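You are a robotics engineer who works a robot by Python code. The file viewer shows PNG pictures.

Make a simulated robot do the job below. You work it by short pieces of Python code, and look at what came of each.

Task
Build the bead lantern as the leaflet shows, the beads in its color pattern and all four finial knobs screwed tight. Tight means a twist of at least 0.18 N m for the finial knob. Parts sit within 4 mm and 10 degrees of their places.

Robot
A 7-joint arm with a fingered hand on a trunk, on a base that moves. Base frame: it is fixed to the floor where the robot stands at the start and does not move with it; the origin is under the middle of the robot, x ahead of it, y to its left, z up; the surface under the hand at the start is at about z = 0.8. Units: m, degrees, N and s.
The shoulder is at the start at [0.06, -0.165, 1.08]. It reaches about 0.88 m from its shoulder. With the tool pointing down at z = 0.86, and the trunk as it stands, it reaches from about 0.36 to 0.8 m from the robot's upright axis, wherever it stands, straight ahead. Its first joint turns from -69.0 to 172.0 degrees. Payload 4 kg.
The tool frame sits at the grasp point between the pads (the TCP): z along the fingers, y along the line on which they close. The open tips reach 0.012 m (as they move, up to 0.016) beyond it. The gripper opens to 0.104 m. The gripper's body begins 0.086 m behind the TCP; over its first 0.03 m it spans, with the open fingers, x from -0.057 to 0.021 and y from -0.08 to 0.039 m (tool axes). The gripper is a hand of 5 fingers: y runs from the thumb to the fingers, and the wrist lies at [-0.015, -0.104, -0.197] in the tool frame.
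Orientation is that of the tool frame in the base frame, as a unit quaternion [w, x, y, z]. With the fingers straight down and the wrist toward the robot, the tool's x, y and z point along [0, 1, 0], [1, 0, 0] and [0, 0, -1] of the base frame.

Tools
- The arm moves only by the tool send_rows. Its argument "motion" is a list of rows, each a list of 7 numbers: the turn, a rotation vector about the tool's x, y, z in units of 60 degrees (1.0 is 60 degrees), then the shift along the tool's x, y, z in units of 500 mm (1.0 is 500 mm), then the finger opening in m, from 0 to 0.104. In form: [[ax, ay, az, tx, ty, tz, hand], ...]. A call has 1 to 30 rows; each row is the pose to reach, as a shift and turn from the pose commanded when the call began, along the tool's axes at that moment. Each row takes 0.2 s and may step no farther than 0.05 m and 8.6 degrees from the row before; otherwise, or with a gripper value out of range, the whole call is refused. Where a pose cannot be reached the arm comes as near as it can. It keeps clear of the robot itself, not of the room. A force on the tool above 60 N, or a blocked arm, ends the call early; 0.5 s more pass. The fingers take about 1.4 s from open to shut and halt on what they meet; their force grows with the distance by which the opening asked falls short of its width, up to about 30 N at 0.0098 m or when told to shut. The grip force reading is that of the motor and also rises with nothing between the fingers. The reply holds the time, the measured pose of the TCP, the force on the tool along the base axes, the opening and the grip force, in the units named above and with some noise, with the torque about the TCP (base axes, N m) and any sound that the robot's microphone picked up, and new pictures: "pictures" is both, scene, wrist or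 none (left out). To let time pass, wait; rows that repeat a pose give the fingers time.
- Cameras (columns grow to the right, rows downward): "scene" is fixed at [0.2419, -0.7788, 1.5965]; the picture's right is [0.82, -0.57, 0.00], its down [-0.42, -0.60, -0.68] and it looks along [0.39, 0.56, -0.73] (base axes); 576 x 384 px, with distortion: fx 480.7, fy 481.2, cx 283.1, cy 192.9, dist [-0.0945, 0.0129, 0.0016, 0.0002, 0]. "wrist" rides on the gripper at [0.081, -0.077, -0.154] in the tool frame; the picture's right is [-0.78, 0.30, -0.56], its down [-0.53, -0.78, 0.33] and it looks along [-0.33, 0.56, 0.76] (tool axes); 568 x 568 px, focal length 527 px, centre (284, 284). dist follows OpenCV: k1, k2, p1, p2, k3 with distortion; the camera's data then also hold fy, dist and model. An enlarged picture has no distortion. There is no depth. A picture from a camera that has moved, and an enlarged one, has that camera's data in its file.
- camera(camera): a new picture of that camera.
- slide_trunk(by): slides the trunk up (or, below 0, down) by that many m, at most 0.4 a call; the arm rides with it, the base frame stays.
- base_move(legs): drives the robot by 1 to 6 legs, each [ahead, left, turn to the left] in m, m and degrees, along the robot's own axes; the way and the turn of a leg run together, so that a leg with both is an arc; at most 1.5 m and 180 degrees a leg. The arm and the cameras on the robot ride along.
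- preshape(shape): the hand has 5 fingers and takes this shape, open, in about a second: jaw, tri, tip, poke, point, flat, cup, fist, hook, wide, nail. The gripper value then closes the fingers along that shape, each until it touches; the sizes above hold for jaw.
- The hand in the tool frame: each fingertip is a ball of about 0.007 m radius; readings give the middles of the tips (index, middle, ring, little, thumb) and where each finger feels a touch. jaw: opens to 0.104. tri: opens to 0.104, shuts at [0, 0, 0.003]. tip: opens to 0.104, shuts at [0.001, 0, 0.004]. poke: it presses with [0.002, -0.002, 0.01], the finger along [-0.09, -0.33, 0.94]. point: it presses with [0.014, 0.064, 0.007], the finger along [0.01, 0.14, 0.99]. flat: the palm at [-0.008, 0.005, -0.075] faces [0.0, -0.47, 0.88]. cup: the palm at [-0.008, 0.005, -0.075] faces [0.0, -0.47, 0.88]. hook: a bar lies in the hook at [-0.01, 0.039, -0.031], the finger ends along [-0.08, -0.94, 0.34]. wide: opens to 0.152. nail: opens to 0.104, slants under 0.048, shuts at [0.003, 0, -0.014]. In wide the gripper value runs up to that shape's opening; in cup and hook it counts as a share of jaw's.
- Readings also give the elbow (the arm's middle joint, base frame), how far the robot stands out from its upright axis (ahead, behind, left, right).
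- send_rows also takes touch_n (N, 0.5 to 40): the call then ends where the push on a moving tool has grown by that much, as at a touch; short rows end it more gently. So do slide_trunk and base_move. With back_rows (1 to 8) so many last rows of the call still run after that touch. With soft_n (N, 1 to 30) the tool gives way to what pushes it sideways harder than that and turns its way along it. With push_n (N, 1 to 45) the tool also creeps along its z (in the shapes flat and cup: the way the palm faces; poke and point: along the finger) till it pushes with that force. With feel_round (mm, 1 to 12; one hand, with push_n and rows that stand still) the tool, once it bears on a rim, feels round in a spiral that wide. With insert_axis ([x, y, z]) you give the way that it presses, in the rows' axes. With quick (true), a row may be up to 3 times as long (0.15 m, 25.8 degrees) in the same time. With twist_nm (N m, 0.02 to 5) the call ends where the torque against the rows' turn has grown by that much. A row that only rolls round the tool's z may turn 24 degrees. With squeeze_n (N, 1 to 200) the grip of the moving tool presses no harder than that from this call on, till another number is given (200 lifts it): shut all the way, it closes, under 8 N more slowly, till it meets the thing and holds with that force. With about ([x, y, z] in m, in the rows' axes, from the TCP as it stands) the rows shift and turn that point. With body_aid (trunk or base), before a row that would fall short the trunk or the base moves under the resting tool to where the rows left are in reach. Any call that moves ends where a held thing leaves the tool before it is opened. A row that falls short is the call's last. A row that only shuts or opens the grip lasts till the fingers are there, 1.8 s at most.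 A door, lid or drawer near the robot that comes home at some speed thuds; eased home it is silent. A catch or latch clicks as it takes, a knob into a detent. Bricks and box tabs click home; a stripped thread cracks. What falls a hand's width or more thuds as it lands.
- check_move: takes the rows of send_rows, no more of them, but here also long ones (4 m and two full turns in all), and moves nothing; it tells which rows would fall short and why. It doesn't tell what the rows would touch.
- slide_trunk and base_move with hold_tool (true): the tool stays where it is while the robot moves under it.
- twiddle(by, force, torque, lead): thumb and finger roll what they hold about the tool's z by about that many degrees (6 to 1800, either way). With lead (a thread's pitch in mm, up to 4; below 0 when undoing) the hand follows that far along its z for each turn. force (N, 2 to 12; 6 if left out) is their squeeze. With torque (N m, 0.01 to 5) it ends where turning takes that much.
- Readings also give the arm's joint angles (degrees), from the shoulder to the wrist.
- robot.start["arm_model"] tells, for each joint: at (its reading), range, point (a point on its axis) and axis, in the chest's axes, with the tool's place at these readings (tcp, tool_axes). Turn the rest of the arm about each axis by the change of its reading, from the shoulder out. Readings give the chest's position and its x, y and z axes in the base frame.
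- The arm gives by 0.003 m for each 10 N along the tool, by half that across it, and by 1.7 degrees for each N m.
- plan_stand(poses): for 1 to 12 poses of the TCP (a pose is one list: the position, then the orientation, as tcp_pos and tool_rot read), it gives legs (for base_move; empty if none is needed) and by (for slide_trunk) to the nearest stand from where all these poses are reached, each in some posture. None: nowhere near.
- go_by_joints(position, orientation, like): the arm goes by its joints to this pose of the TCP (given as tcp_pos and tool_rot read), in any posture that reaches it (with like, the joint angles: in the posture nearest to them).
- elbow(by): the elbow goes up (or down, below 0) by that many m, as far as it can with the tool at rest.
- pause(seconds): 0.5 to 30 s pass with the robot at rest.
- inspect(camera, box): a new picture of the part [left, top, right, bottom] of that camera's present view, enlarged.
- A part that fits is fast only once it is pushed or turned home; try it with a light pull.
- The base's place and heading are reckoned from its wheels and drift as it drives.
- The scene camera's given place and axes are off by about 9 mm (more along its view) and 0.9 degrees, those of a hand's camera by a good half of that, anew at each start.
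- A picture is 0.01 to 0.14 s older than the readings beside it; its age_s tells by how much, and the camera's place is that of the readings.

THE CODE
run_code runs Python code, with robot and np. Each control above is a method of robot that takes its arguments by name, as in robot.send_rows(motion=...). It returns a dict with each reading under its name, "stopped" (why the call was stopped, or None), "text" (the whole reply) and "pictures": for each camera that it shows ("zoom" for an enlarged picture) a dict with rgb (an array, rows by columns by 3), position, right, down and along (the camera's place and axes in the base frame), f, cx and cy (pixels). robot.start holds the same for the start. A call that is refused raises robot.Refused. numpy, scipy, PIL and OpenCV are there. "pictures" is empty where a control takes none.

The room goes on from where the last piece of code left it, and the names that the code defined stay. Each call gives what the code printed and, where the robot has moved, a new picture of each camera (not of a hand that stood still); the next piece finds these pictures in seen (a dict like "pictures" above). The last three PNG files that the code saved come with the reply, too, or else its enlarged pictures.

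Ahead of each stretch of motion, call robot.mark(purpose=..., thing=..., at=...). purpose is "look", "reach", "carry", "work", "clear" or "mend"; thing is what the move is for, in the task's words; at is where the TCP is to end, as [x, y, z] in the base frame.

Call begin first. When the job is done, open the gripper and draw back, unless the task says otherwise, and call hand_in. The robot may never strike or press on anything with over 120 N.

Request:
begin()

```text
The code runs in /workdir/runs/start0.
clock: 0.0
tcp_pos: [0.4507, -0.2633, 1.1357]
tool_rot: [-0.001, 0.707, 0.707, 0.0]
ft_force: [0.5, -0.3, -0.3]
moment: [0.0, 0.03, -0.01]
grip_width: 0.1036
gripper_force: 0.1
shape: jaw
fingertips: [[0.0063, 0.0584, 0.0031], [-0.0115, 0.0597, 0.005], [-0.0279, 0.0585, -0.0006], [-0.0437, 0.0574, -0.0191], [-0.0001, -0.0591, 0.0023]]
joint angles: [0.4, 124.2, 27.2, 113.1, 110.7, -67.4, 37.3]
elbow: [0.0742, -0.4419, 1.2802]
trunk travel left (down, up): [-0.575, 0.335]
robot x, y, heading: [-0.0049, -0.0012, 0.1]
stands out: [0.527, 0.24, 0.24, 0.526]
chest position: [0.0008, -0.0034, 1.0798]
chest axes: [[1.0, 0.0, -0.0013], [0.0, 1.0, 0.0033], [0.0013, -0.0033, 1.0]]
at 0 s; pictures: scene, wrist
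```

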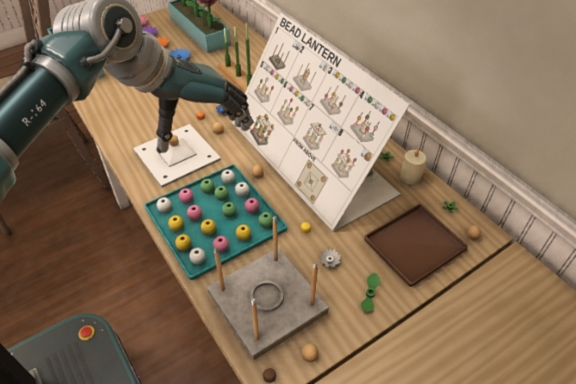

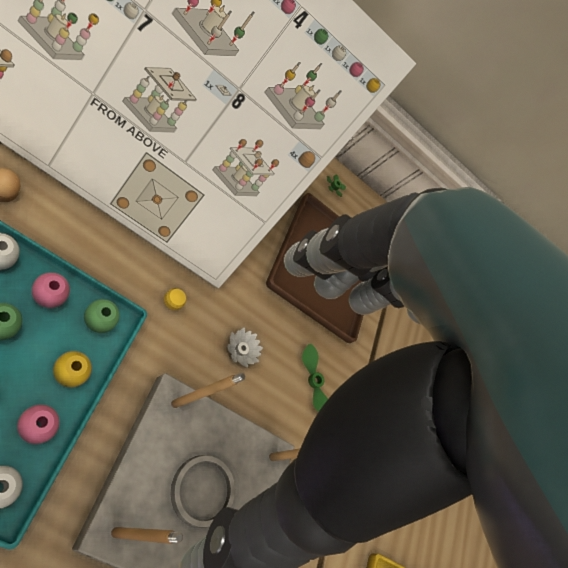

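```python
from PIL import Image
import json
print(robot.start.keys())
for k,v in robot.start['pictures'].items():
    print(k,{a:(b if a!='rgb' else b.shape) for a,b in v.items()})
print(robot.start['arm_model'])
def zoom(cam,box,name):
    r=robot.inspect(camera=cam,box=box)
    p=r['pictures']['zoom']
    Image.fromarray(p['rgb']).save(name)
    return p
z=zoom('scene',[240,5,420,235],'a.png'); print({a:(b if a!='rgb' else b.shape) for a,b in z.items()})
z=zoom('scene',[245,10,345,110],'b.png')
z=zoom('scene',[310,60,410,160],'c.png')
```

```text
dict_keys(['stopped', 'text', 'clock', 'tcp_pos', 'tool_rot', 'ft_force', 'moment', 'grip_width', 'gripper_force', 'shape', 'fingertips', 'joint angles', 'elbow', 'trunk travel left (down, up)', 'robot x, y, heading', 'stands out', 'chest position', 'chest axes', 'pictures', 'arm_model'])
scene {'position': array([ 0.2419, -0.7788,  1.5965]), 'right': array([ 0.8214, -0.5703,  0.    ]), 'down': array([-0.4164, -0.5997, -0.6834]), 'along': array([ 0.3897,  0.5613, -0.7301]), 'f': 480.7, 'cx': 283.1, 'cy': 192.9, 'fy': 481.2, 'dist': array([-0.0945,  0.0129,  0.0016,  0.0002,  0.    ]), 'model': 'radial', 'age_s': 0.093, 'rgb': (384, 576, 3)}
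wrist {'position': array([ 0.3748, -0.182 ,  1.2904]), 'right': array([ 0.2986, -0.7763,  0.5551]), 'down': array([-0.7767, -0.5357, -0.3313]), 'along': array([ 0.5546, -0.3322, -0.7629]), 'f': 527.0, 'cx': 284.0, 'cy': 284.0, 'age_s': 0.032, 'rgb': (568, 568, 3)}
{'at': [0.39, 124.24, 27.22, 113.1, 110.7, -67.36, 37.35], 'range': [[-66.0, 170.0], [-23.0, 147.0], [-147.0, 147.0], [2.0, 144.0], [-164.0, 164.0], [-115.0, 115.0], [-172.0, 172.0]], 'point': [[0.0586, -0.0915, 0.0003], [0.0586, -0.1615, 0.0005], [0.0582, -0.2456, 0.0582], [0.0748, -0.4368, 0.2004], [0.1654, -0.3924, 0.2273], [0.3431, -0.2702, 0.256], [0.3763, -0.2704, 0.2121]], 'axis': [[0.0, -1.0, 0.0033], [-1.0, 0.0, -0.008], [-0.0045, -0.8249, 0.5653], [-0.4633, 0.5027, 0.7298], [0.8169, 0.5614, 0.1318], [0.485, -0.7926, 0.3696], [0.6024, -0.0035, -0.7982]], 'slides': [False, False, False, False, False, False, False], 'tcp': [0.4477, -0.2562, 0.0588], 'tool_axes': [[-0.001, 1.0, -0.0052], [1.0, 0.001, 0.0008], [0.0008, -0.0052, -1.0]]}
{'position': array([ 0.2419, -0.7788,  1.5965]), 'right': array([ 0.8214, -0.5703,  0.    ]), 'down': array([-0.4164, -0.5997, -0.6834]), 'along': array([ 0.3897,  0.5613, -0.7301]), 'f': 786.3, 'cx': 209.1, 'cy': 314.6, 'age_s': 0.093, 'rgb': (384, 576, 3)}
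at 0 s; pictures: a.png, b.png, c.png
```

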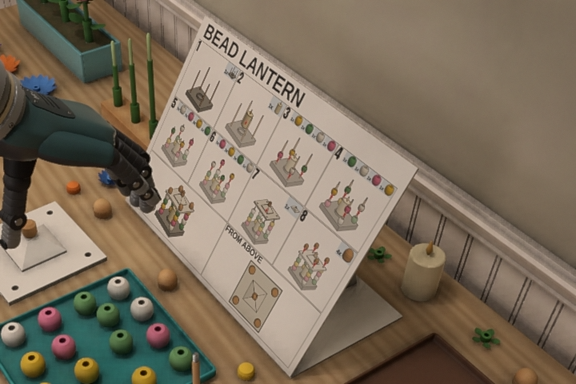

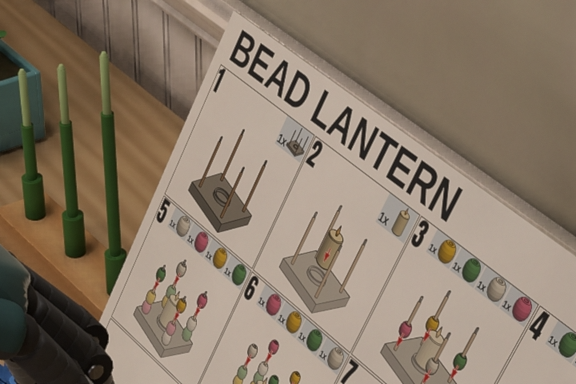

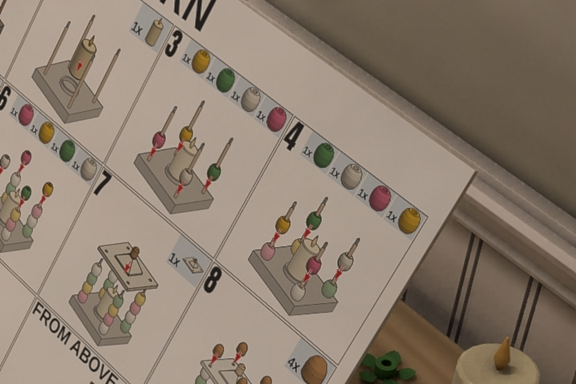

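```python
def zs(cam,box,name,s=2):
    p=robot.inspect(camera=cam,box=box)['pictures']['zoom']
    im=Image.fromarray(p['rgb']); im=im.resize((im.width*s,im.height*s),Image.LANCZOS); im.save(name)
    return p
zs('scene',[300,70,396,134],'a.png')
zs('scene',[245,65,341,129],'b.png')
zs('scene',[235,100,331,164],'c.png')
```

```text
at 0 s; pictures: a.png, b.png, c.png
```

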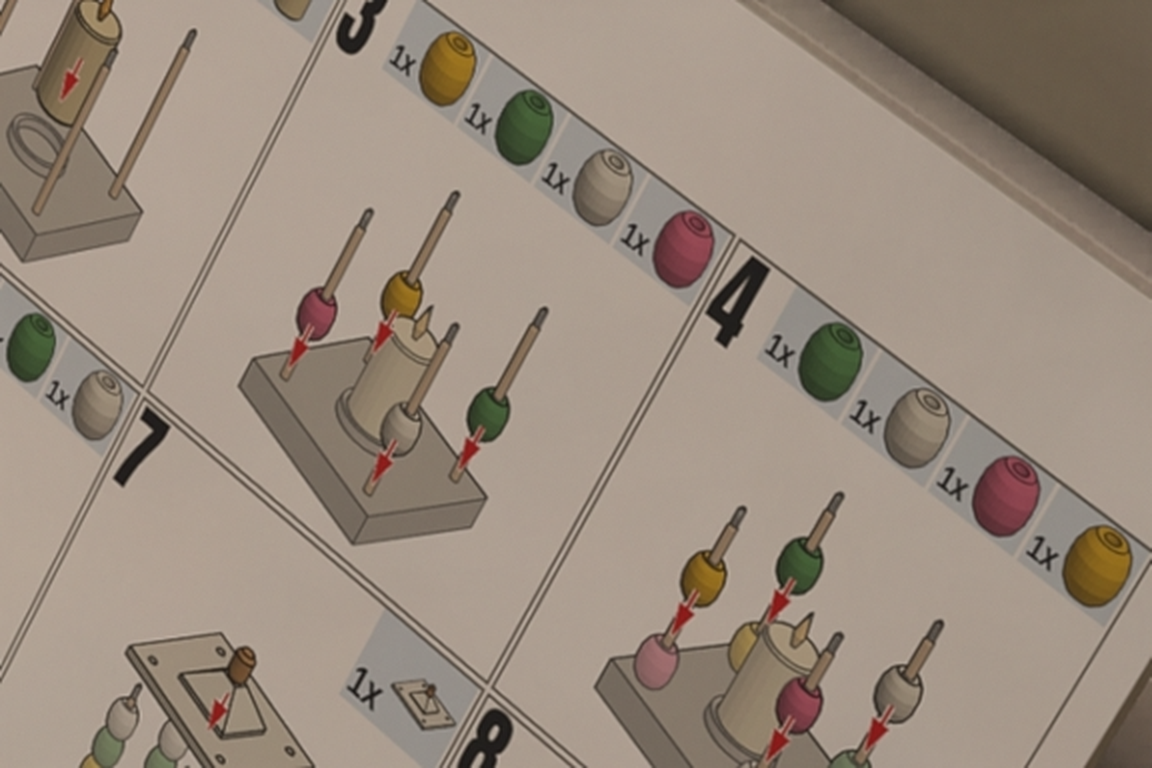

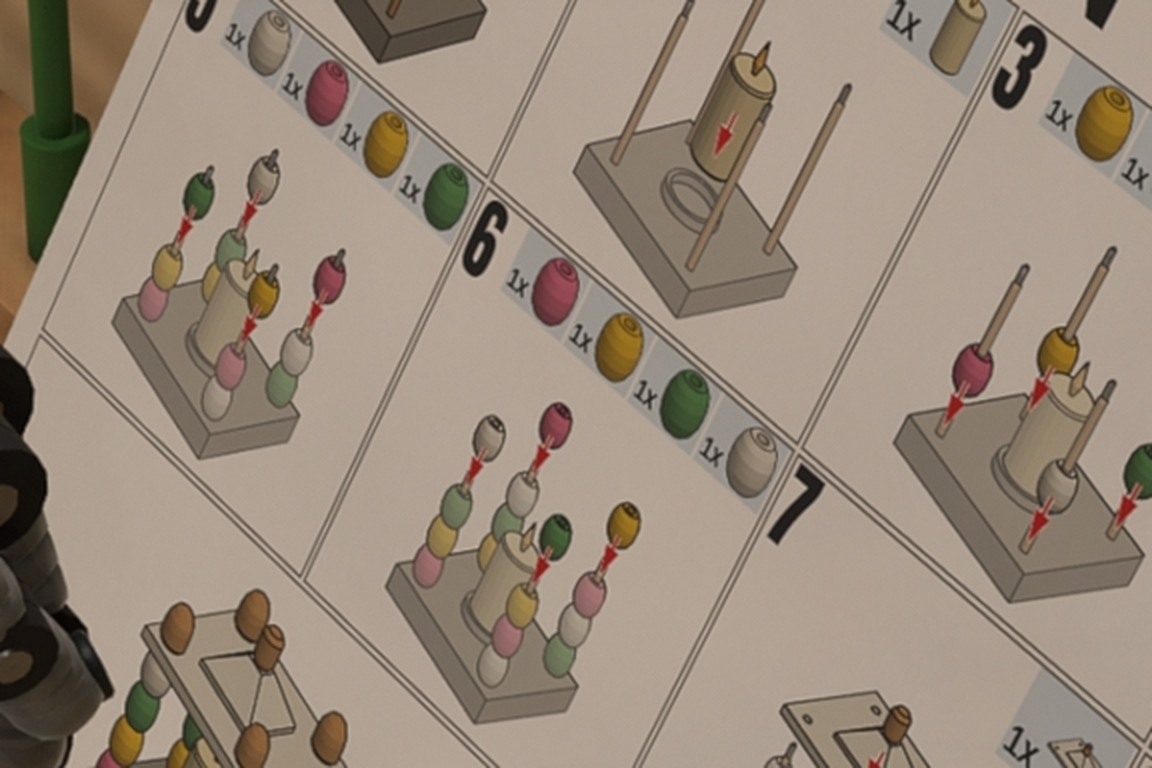

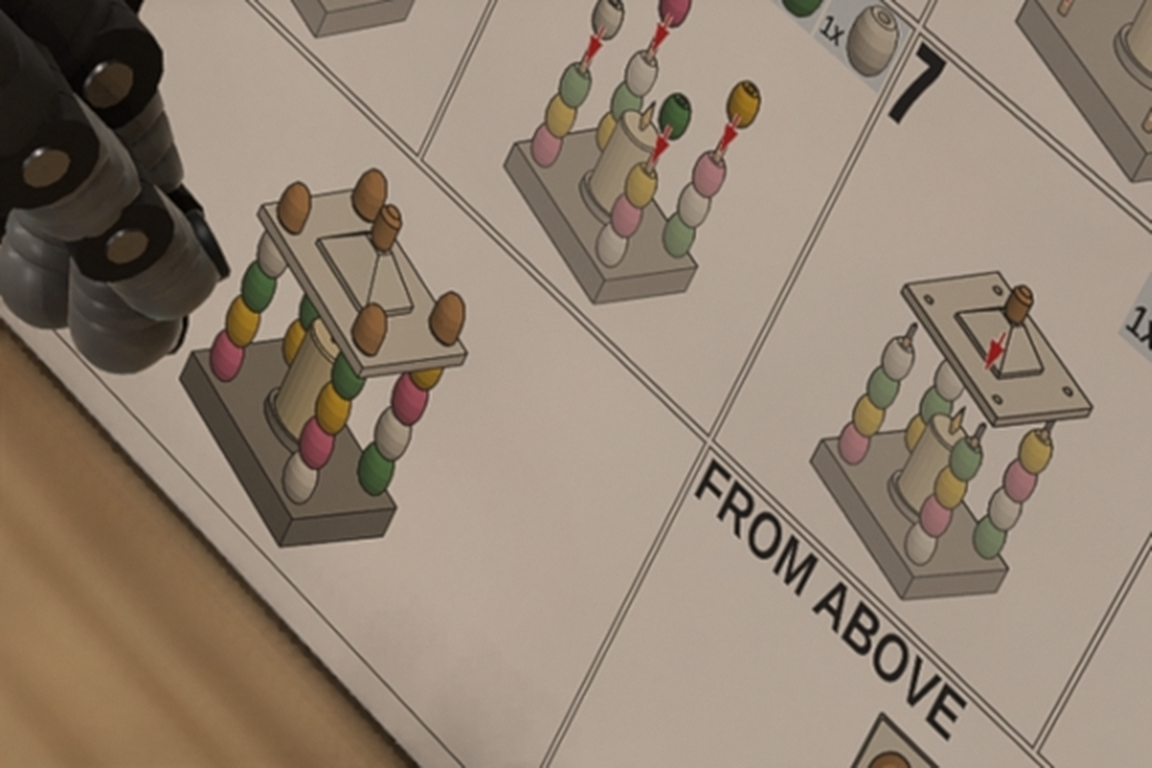

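```python
zs('wrist',[250,10,390,150],'a.png')
zs('wrist',[0,0,140,140],'b.png')
zs('wrist',[100,40,320,260],'c.png')
```

```text
at 0 s; pictures: a.png, b.png, c.png
```

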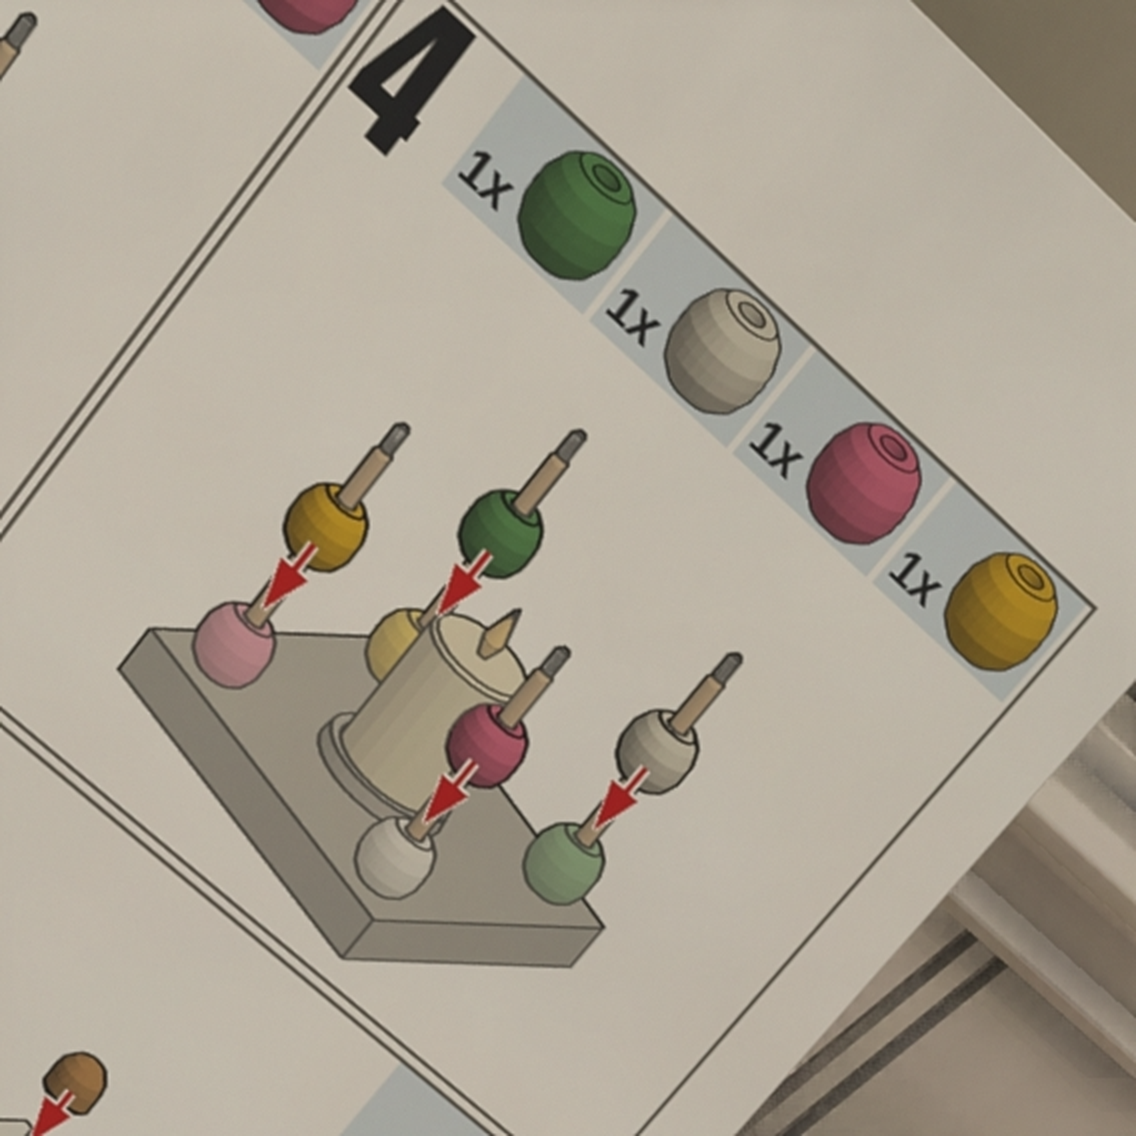

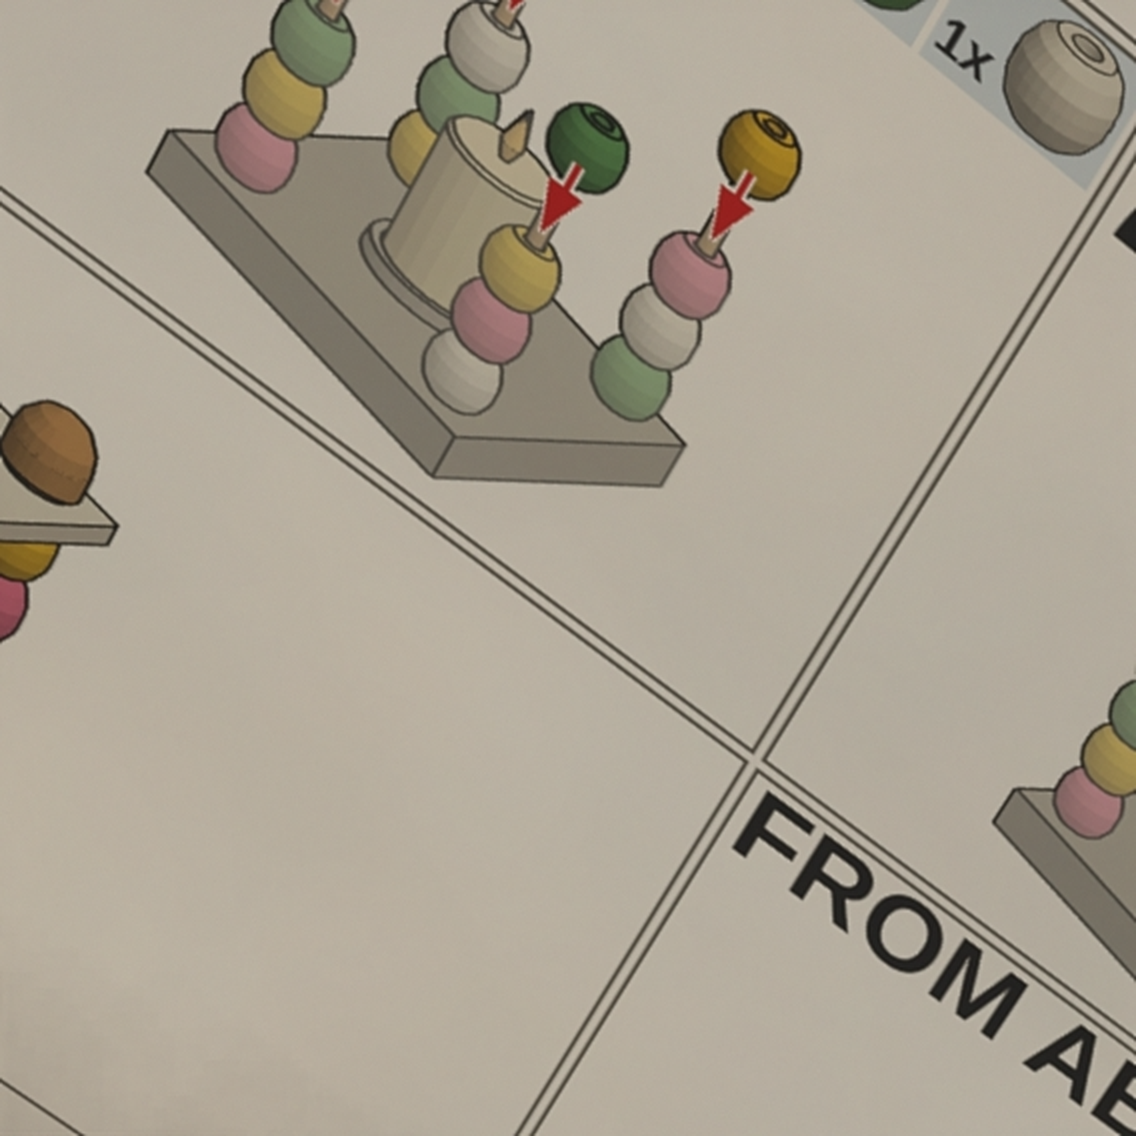

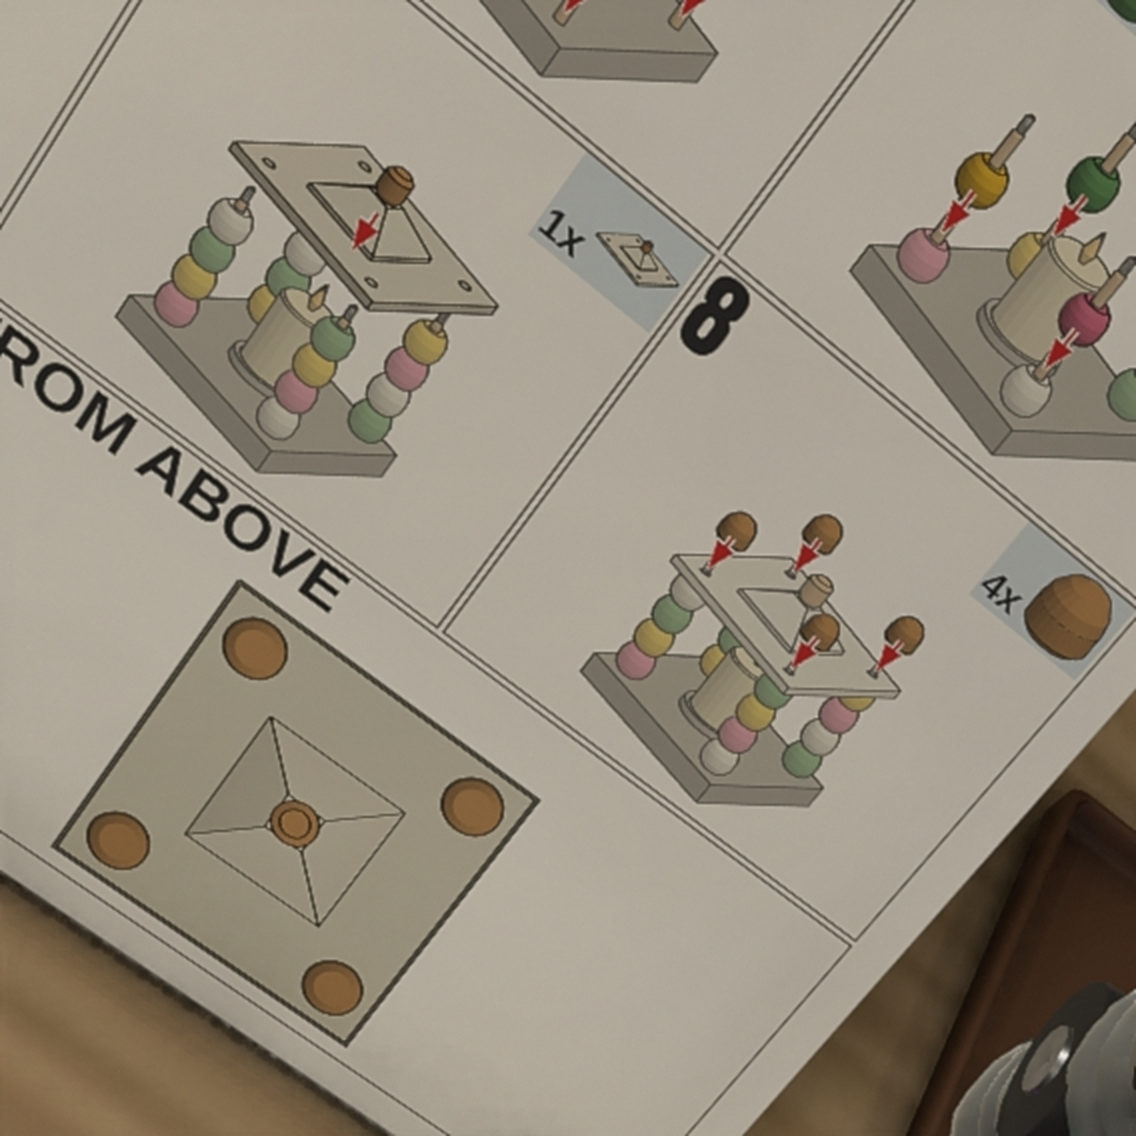

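```python
zs('scene',[195,210,345,370],'a.png')
zs('scene',[135,155,295,285],'b.png')
zs('scene',[120,90,270,190],'c.png')
```

```text
at 0 s; pictures: a.png, b.png, c.png
```

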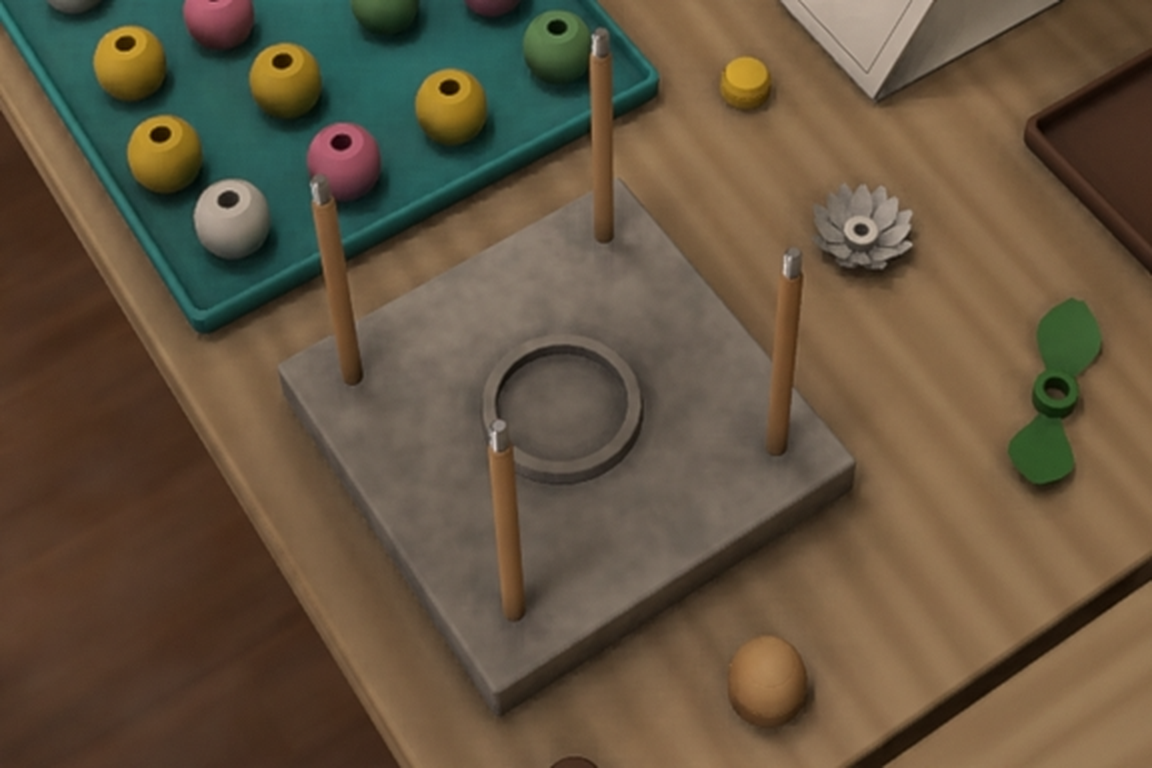

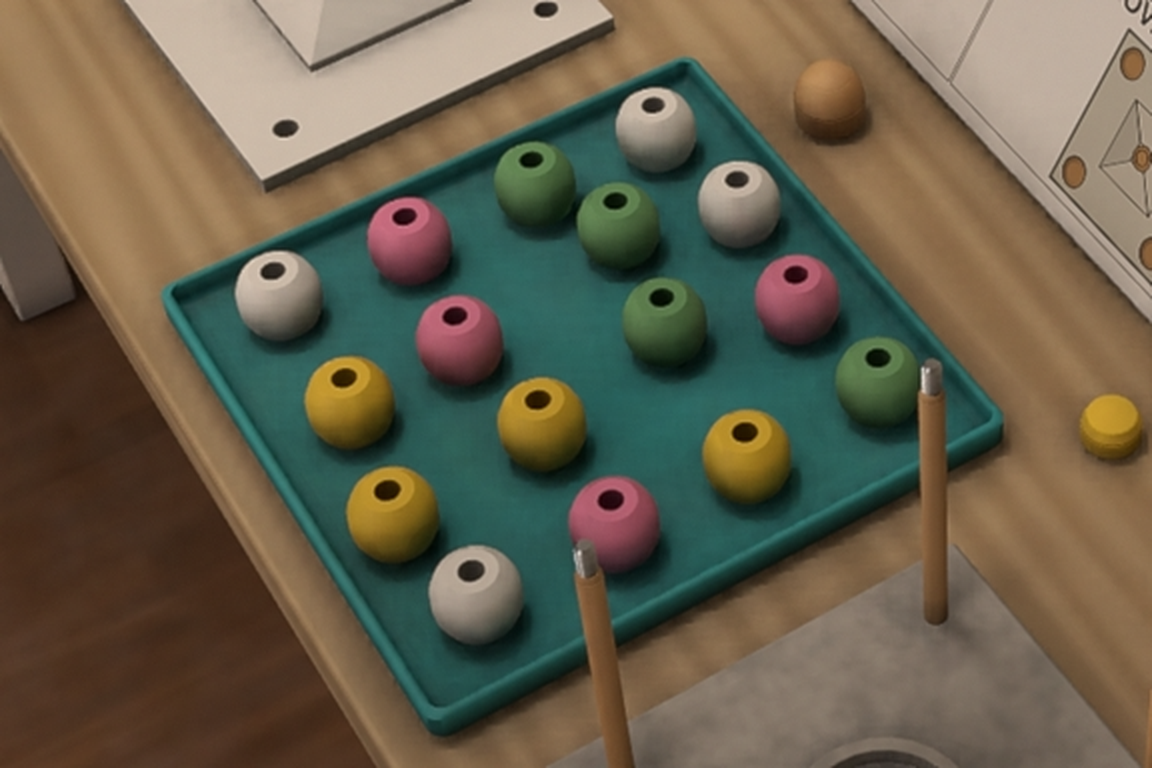

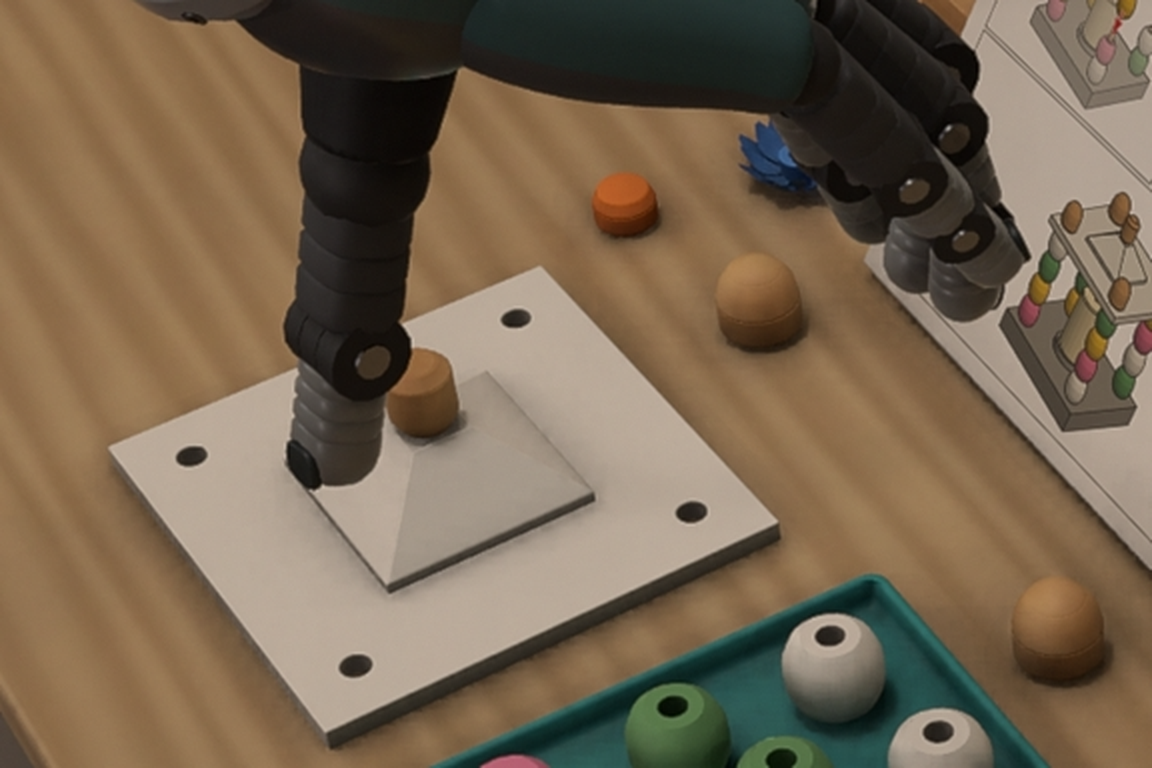

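```python
zs('scene',[365,135,505,255],'a.png')
zs('scene',[245,320,341,384],'b.png')
zs('wrist',[60,340,290,568],'c.png')
```

```text
at 0 s; pictures: a.png, b.png, c.png
```

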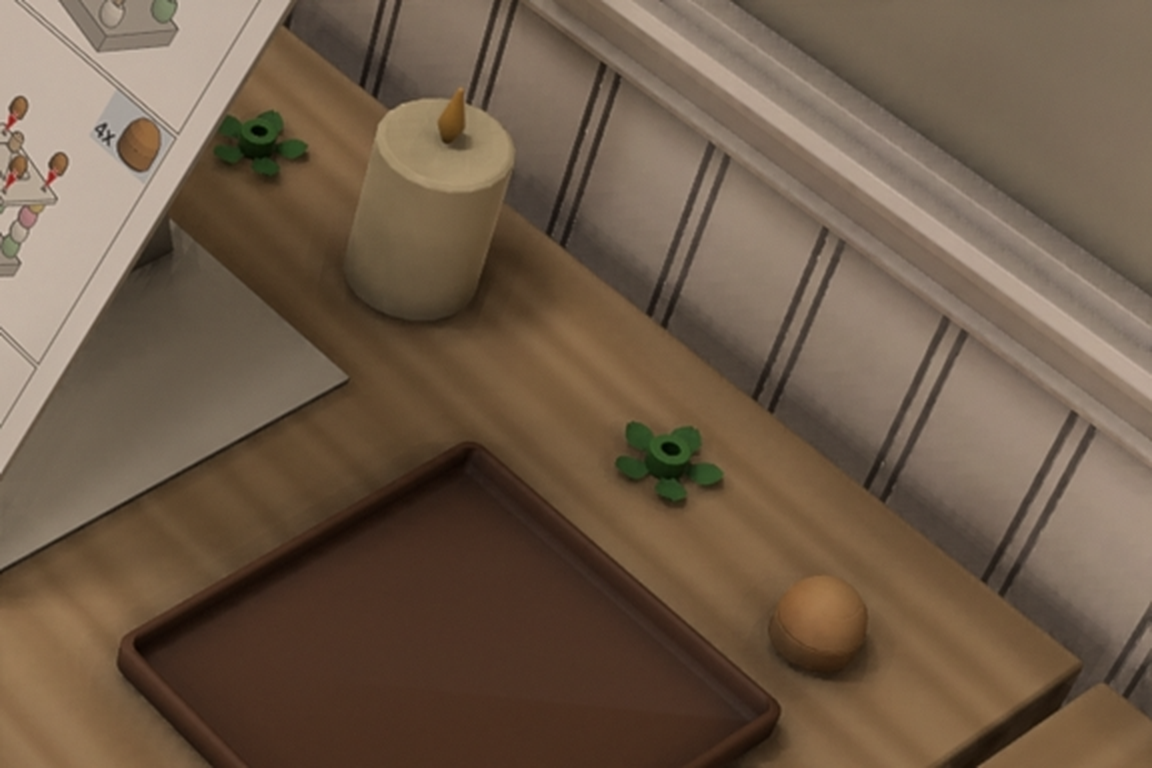

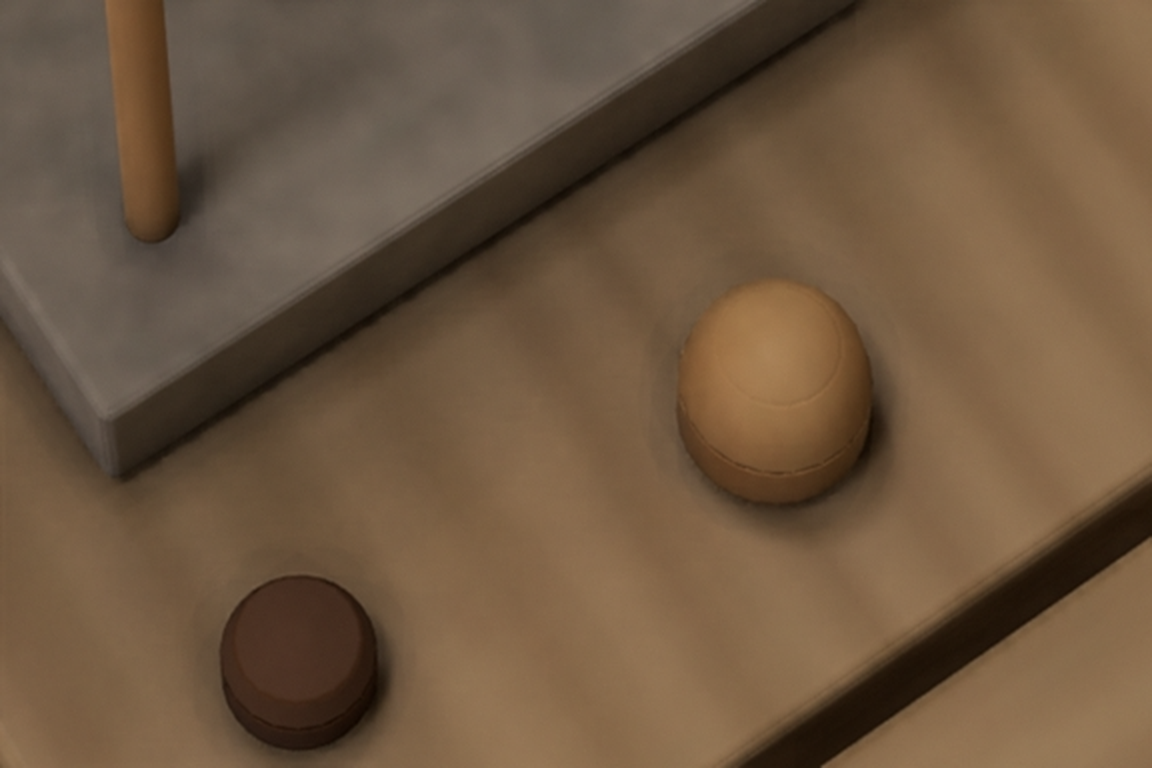

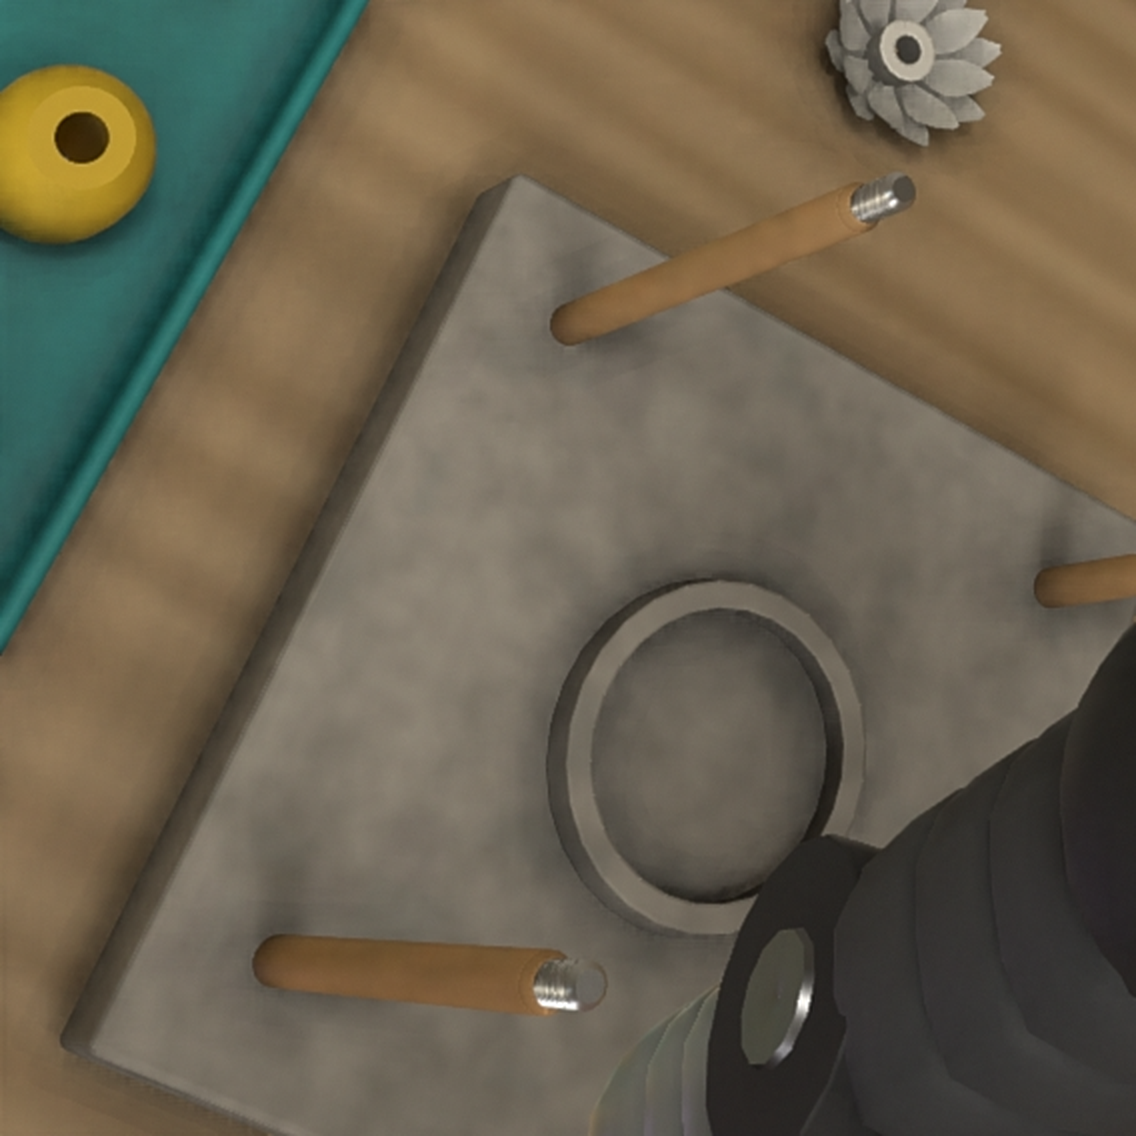

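```python
import time, cv2, pickle
from scipy.spatial.transform import Rotation as Rot
np.set_printoptions(precision=4,suppress=True,linewidth=150)
def camR(p): return np.array([p['right'],p['down'],p['along']],float).T
def ray(p,u,v):
    if 'dist' in p:
        K=np.array([[p['f'],0,p['cx']],[0,p['fy'],p['cy']],[0,0,1]])
        x,y=cv2.undistortPoints(np.array([[[u,v]]],float),K,np.array(p['dist']))[0,0]
    else: x,y=(u-p['cx'])/p['f'],(v-p['cy'])/p['f']
    d=camR(p)@np.array([x,y,1.]); return d/np.linalg.norm(d)
def onz(p,u,v,z):
    d=ray(p,u,v); o=np.array(p['position']); return o+d*(z-o[2])/d[2]
def proj(p,P):
    c=camR(p).T@(np.array(P)-p['position']); x,y=c[0]/c[2],c[1]/c[2]
    if 'dist' in p:
        k1,k2,p1,p2,k3=p['dist']; r2=x*x+y*y; g=1+k1*r2+k2*r2*r2
        x,y=x*g+2*p1*x*y+p2*(r2+2*x*x), y*g+p1*(r2+2*y*y)+2*p2*x*y
        return np.array([p['cx']+p['f']*x,p['cy']+p['fy']*y])
    return np.array([p['cx']+p['f']*x,p['cy']+p['f']*y])
def tri(rays):
    A=np.zeros((3,3));b=np.zeros(3)
    for o,d in rays:
        M=np.eye(3)-np.outer(d,d);A+=M;b+=M@o
    P=np.linalg.solve(A,b)
    return P,[np.linalg.norm((np.eye(3)-np.outer(d,d))@(P-o)) for o,d in rays]
S0=robot.start['pictures']['scene'];W0=robot.start['pictures']['wrist']
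for n,(u,v,z) in dict(candle=(411,177,.8),k1=(310,354,.81),k2=(474,233,.81),k3=(257,172,.81),k4=(218,129,.81),roof=(175,141,.84),leafBR=(334,230,.8),leafBL=(232,124,.8),tblcorner=(513,240,.8),trayA=(146,204,.81),trayB=(232,164,.81),trayC=(287,226,.81),trayD=(192,277,.81),ring=(268,295,.82)).items():
    print(n,onz(S0,u,v,z))
for n,a,b in [('postBL',(275,216),(242,376)),('flower',(330,258),(243,348)),('ybead',(243,228),(76,367)),('leafBR',(334,230),(219,286)),('leafTR',(409,104),(415,63)),('postFL',(216,249),(177,539))]:
    print(n,tri([(S0['position'],ray(S0,*a)),(W0['position'],ray(W0,*b))]))
print(robot.start['text'])
print({k:robot.start[k] for k in ['tcp_pos','tool_rot']})
```

```text
candle [ 0.9442 -0.2962  0.8   ]
k1 [ 0.4836 -0.5116  0.81  ]
k2 [ 0.9266 -0.4985  0.81  ]
k3 [ 0.6497 -0.0844  0.81  ]
k4 [0.6525 0.106  0.81  ]
roof [0.5292 0.0927 0.84  ]
leafBR [ 0.6943 -0.3163  0.8   ]
leafBL [0.6981 0.1141 0.8   ]
tblcorner [ 0.9902 -0.5567  0.8   ]
trayA [ 0.3937 -0.0287  0.81  ]
trayB [ 0.6155 -0.0275  0.81  ]
trayC [ 0.6141 -0.2572  0.81  ]
trayD [ 0.3899 -0.2564  0.81  ]
ring [ 0.4859 -0.3783  0.82  ]
postBL (array([ 0.5348, -0.3244,  0.9546]), [np.float64(0.005944312383768583), np.float64(0.005944312383768632)])
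flower (array([ 0.6304, -0.3745,  0.8094]), [np.float64(0.006404139819440087), np.float64(0.00640413981943995)])
ybead (array([ 0.5181, -0.2307,  0.839 ]), [np.float64(0.005796414530398413), np.float64(0.005796414530398498)])
leafBR (array([ 0.6833, -0.3217,  0.805 ]), [np.float64(0.00712327909981331), np.float64(0.007123279099813405)])
leafTR (array([ 0.8369, -0.3241,  1.0634]), [np.float64(0.007704925749120433), np.float64(0.0077049257491199905)])
postFL (array([ 0.4175, -0.3245,  0.9523]), [np.float64(0.004133486938159083), np.float64(0.004133486938159116)])
clock: 0.0
tcp_pos: [0.4507, -0.2633, 1.1357]
tool_rot: [-0.001, 0.707, 0.707, 0.0]
ft_force: [0.5, -0.3, -0.3]
moment: [0.0, 0.03, -0.01]
grip_width: 0.1036
gripper_force: 0.1
shape: jaw
fingertips: [[0.0063, 0.0584, 0.0031], [-0.0115, 0.0597, 0.005], [-0.0279, 0.0585, -0.0006], [-0.0437, 0.0574, -0.0191], [-0.0001, -0.0591, 0.0023]]
joint angles: [0.4, 124.2, 27.2, 113.1, 110.7, -67.4, 37.3]
elbow: [0.0742, -0.4419, 1.2802]
trunk travel left (down, up): [-0.575, 0.335]
robot x, y, heading: [-0.0049, -0.0012, 0.1]
stands out: [0.527, 0.24, 0.24, 0.526]
chest position: [0.0008, -0.0034, 1.0798]
chest axes: [[1.0, 0.0, -0.0013], [0.0, 1.0, 0.0033], [0.0013, -0.0033, 1.0]]
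{'tcp_pos': [0.4507, -0.2633, 1.1357], 'tool_rot': [-0.001, 0.707, 0.707, 0.0]}
at 0 s; pictures: none, as the robot has not moved
```

```python
from scipy import ndimage as ndi
def zat(cam,u,v,mag=6):
    W,H=(576,384) if cam=='scene' else (568,568)
    w,h=W/mag,H/mag
    l=min(max(u-w/2,0),W-w);t=min(max(v-h/2,0),H-h)
    return robot.inspect(camera=cam,box=[int(round(l)),int(round(t)),int(round(l))+int(round(w)),int(round(t))+int(round(h))])['pictures']['zoom']
def dirpix(p,d): return proj(p,np.array(p['position'])+d)
def dark_ellipse(z,uv,R,rel=0.5):
    # finds the dark blob nearest uv, sub-pixel ellipse by steepest radial edge
    g=ndi.gaussian_filter(z['rgb'].astype(float).sum(2),1.0)
    H,W=g.shape
    yy,xx=np.mgrid[:H,:W]
    m=(xx-uv[0])**2+(yy-uv[1])**2<R*R
    gs=ndi.gaussian_filter(g,R/12)
    i=np.argmin(np.where(m,gs,1e9));c=np.array([i%W,i//W],float)
    for it in range(4):
        pts=[]
        for a in np.linspace(0,2*np.pi,48,endpoint=False):
            r=np.arange(1,R*1.0,0.25);x=c[0]+r*np.cos(a);y=c[1]+r*np.sin(a)
            s=ndi.map_coordinates(g,[y,x],order=1,mode='nearest');d=np.gradient(s)
            k=np.argmax(d); lo=max(k-6,0);hi=k+7;w=np.clip(d[lo:hi],0,None)**2
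            rr=(r[lo:hi]*w).sum()/max(w.sum(),1e-9)
            pts.append([c[0]+rr*np.cos(a),c[1]+rr*np.sin(a)])
        pts=np.array(pts,np.float32)
        keep=np.ones(len(pts),bool)
        rr=np.linalg.norm(pts-c,axis=1); keep=rr<np.median(rr)*2
        for j in range(4):
            e=cv2.fitEllipse(pts[keep]);th=np.radians(e[2]);q=(pts-e[0])@np.array([[np.cos(th),-np.sin(th)],[np.sin(th),np.cos(th)]])
            res=(np.hypot(q[:,0]/(e[1][0]/2),q[:,1]/(e[1][1]/2))-1)*e[1][0]/2
            keep=np.abs(res)<max(2.5*np.median(np.abs(res)),0.5)
        c=np.array(e[0])
    return c+0.5,e,np.median(np.abs(res))
sb={'w1':(162,201),'p1':(184,192),'g1':(205,182),'w2':(226,172),'y1':(174,219),'p2':(193,209),'g2':(220,189),'w3':(241,185),'y2':(182,239),'y3':(207,223),'g3':(228,205),'p3':(251,201),'w4':(196,252),'p4':(220,240),'y4':(243,229),'g4':(265,216)}
OBS=[]  # (view id, point name, camera-frame direction x/z,y/z , sigma)
VIEWS={}
def addobs(vid,name,z,uv,sig=1.0):
    global OBS
    OBS=[o for o in OBS if not(o[0]==vid and o[1]==name)]
    OBS.append((vid,name,np.array([(uv[0]-z['cx'])/z['f'],(uv[1]-z['cy'])/z['f']]),sig))
def montage(ims,name,cols=4):
    h,w=ims[0].shape[:2];rows=(len(ims)+cols-1)//cols
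    M=np.zeros((rows*h,cols*w,3),np.uint8)
    for i,im in enumerate(ims): M[i//cols*h:i//cols*h+h,i%cols*w:i%cols*w+w]=im
    Image.fromarray(M).save(name)
def crop(z,c,r,s,e=None,txt=''):
    M=np.array([[s,0,s*(r-c[0]+0.5)-0.5],[0,s,s*(r-c[1]+0.5)-0.5]],float)
    im=cv2.warpAffine(np.ascontiguousarray(z['rgb']),M,(int(2*r*s),int(2*r*s)),flags=cv2.INTER_CUBIC)
    if e is not None: cv2.ellipse(im,((r*s-.5,r*s-.5),(e[1][0]*s,e[1][1]*s),e[2]),(0,255,255),1)
    cv2.drawMarker(im,(int(r*s),int(r*s)),(255,0,0),cv2.MARKER_CROSS,9,1)
    cv2.putText(im,txt,(3,14),0,0.5,(255,255,255),1)
    return im
ims=[]
for n,(u,v) in sb.items():
    z=zat('scene',u,v);uv=dirpix(z,ray(S0,u,v))
    c,e,r=dark_ellipse(z,uv,20)
    addobs('S',n,z,c);P=onz(z,*c,0.83);dist=(P-z['position'])@z['along']
    print(n,P,np.array(e[1])*dist/z['f']*1000,round(r,2))
    ims.append(crop(z,c,40,3,e,n))
montage(ims,'a.png')
```

```text
w1 [ 0.4243 -0.0608  0.83  ] [6.5538 9.3767] 0.03
p1 [ 0.4766 -0.0637  0.83  ] [6.5193 9.2517] 0.04
g1 [ 0.5297 -0.0645  0.83  ] [6.4164 9.1617] 0.03
w2 [ 0.5959 -0.0556  0.83  ] [ 9.9648 14.2492] 1.9
y1 [ 0.423  -0.1224  0.83  ] [6.8427 9.3673] 0.02
p2 [ 0.4689 -0.1187  0.83  ] [6.7094 9.2391] 0.04
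g2 [ 0.5454 -0.1017  0.83  ] [6.4937 9.1811] 0.03
w3 [ 0.5887 -0.1183  0.83  ] [6.5341 9.0824] 0.05
y2 [ 0.4129 -0.1766  0.83  ] [7.0995 9.3481] 0.04
y3 [ 0.4746 -0.1706  0.83  ] [6.9501 9.2362] 0.03
g3 [ 0.535  -0.1536  0.83  ] [6.7369 9.1798] 0.03
p3 [ 0.5812 -0.1721  0.83  ] [6.7506 9.1519] 0.07
w4 [ 0.4205 -0.2232  0.83  ] [7.3236 9.3123] 0.04
p4 [ 0.4737 -0.2239  0.83  ] [7.1861 9.2117] 0.04
y4 [ 0.5269 -0.2247  0.83  ] [7.1181 9.1243] 0.03
g4 [ 0.584  -0.2227  0.83  ] [6.8831 9.1426] 0.03
at 0 s; pictures: a.png
```

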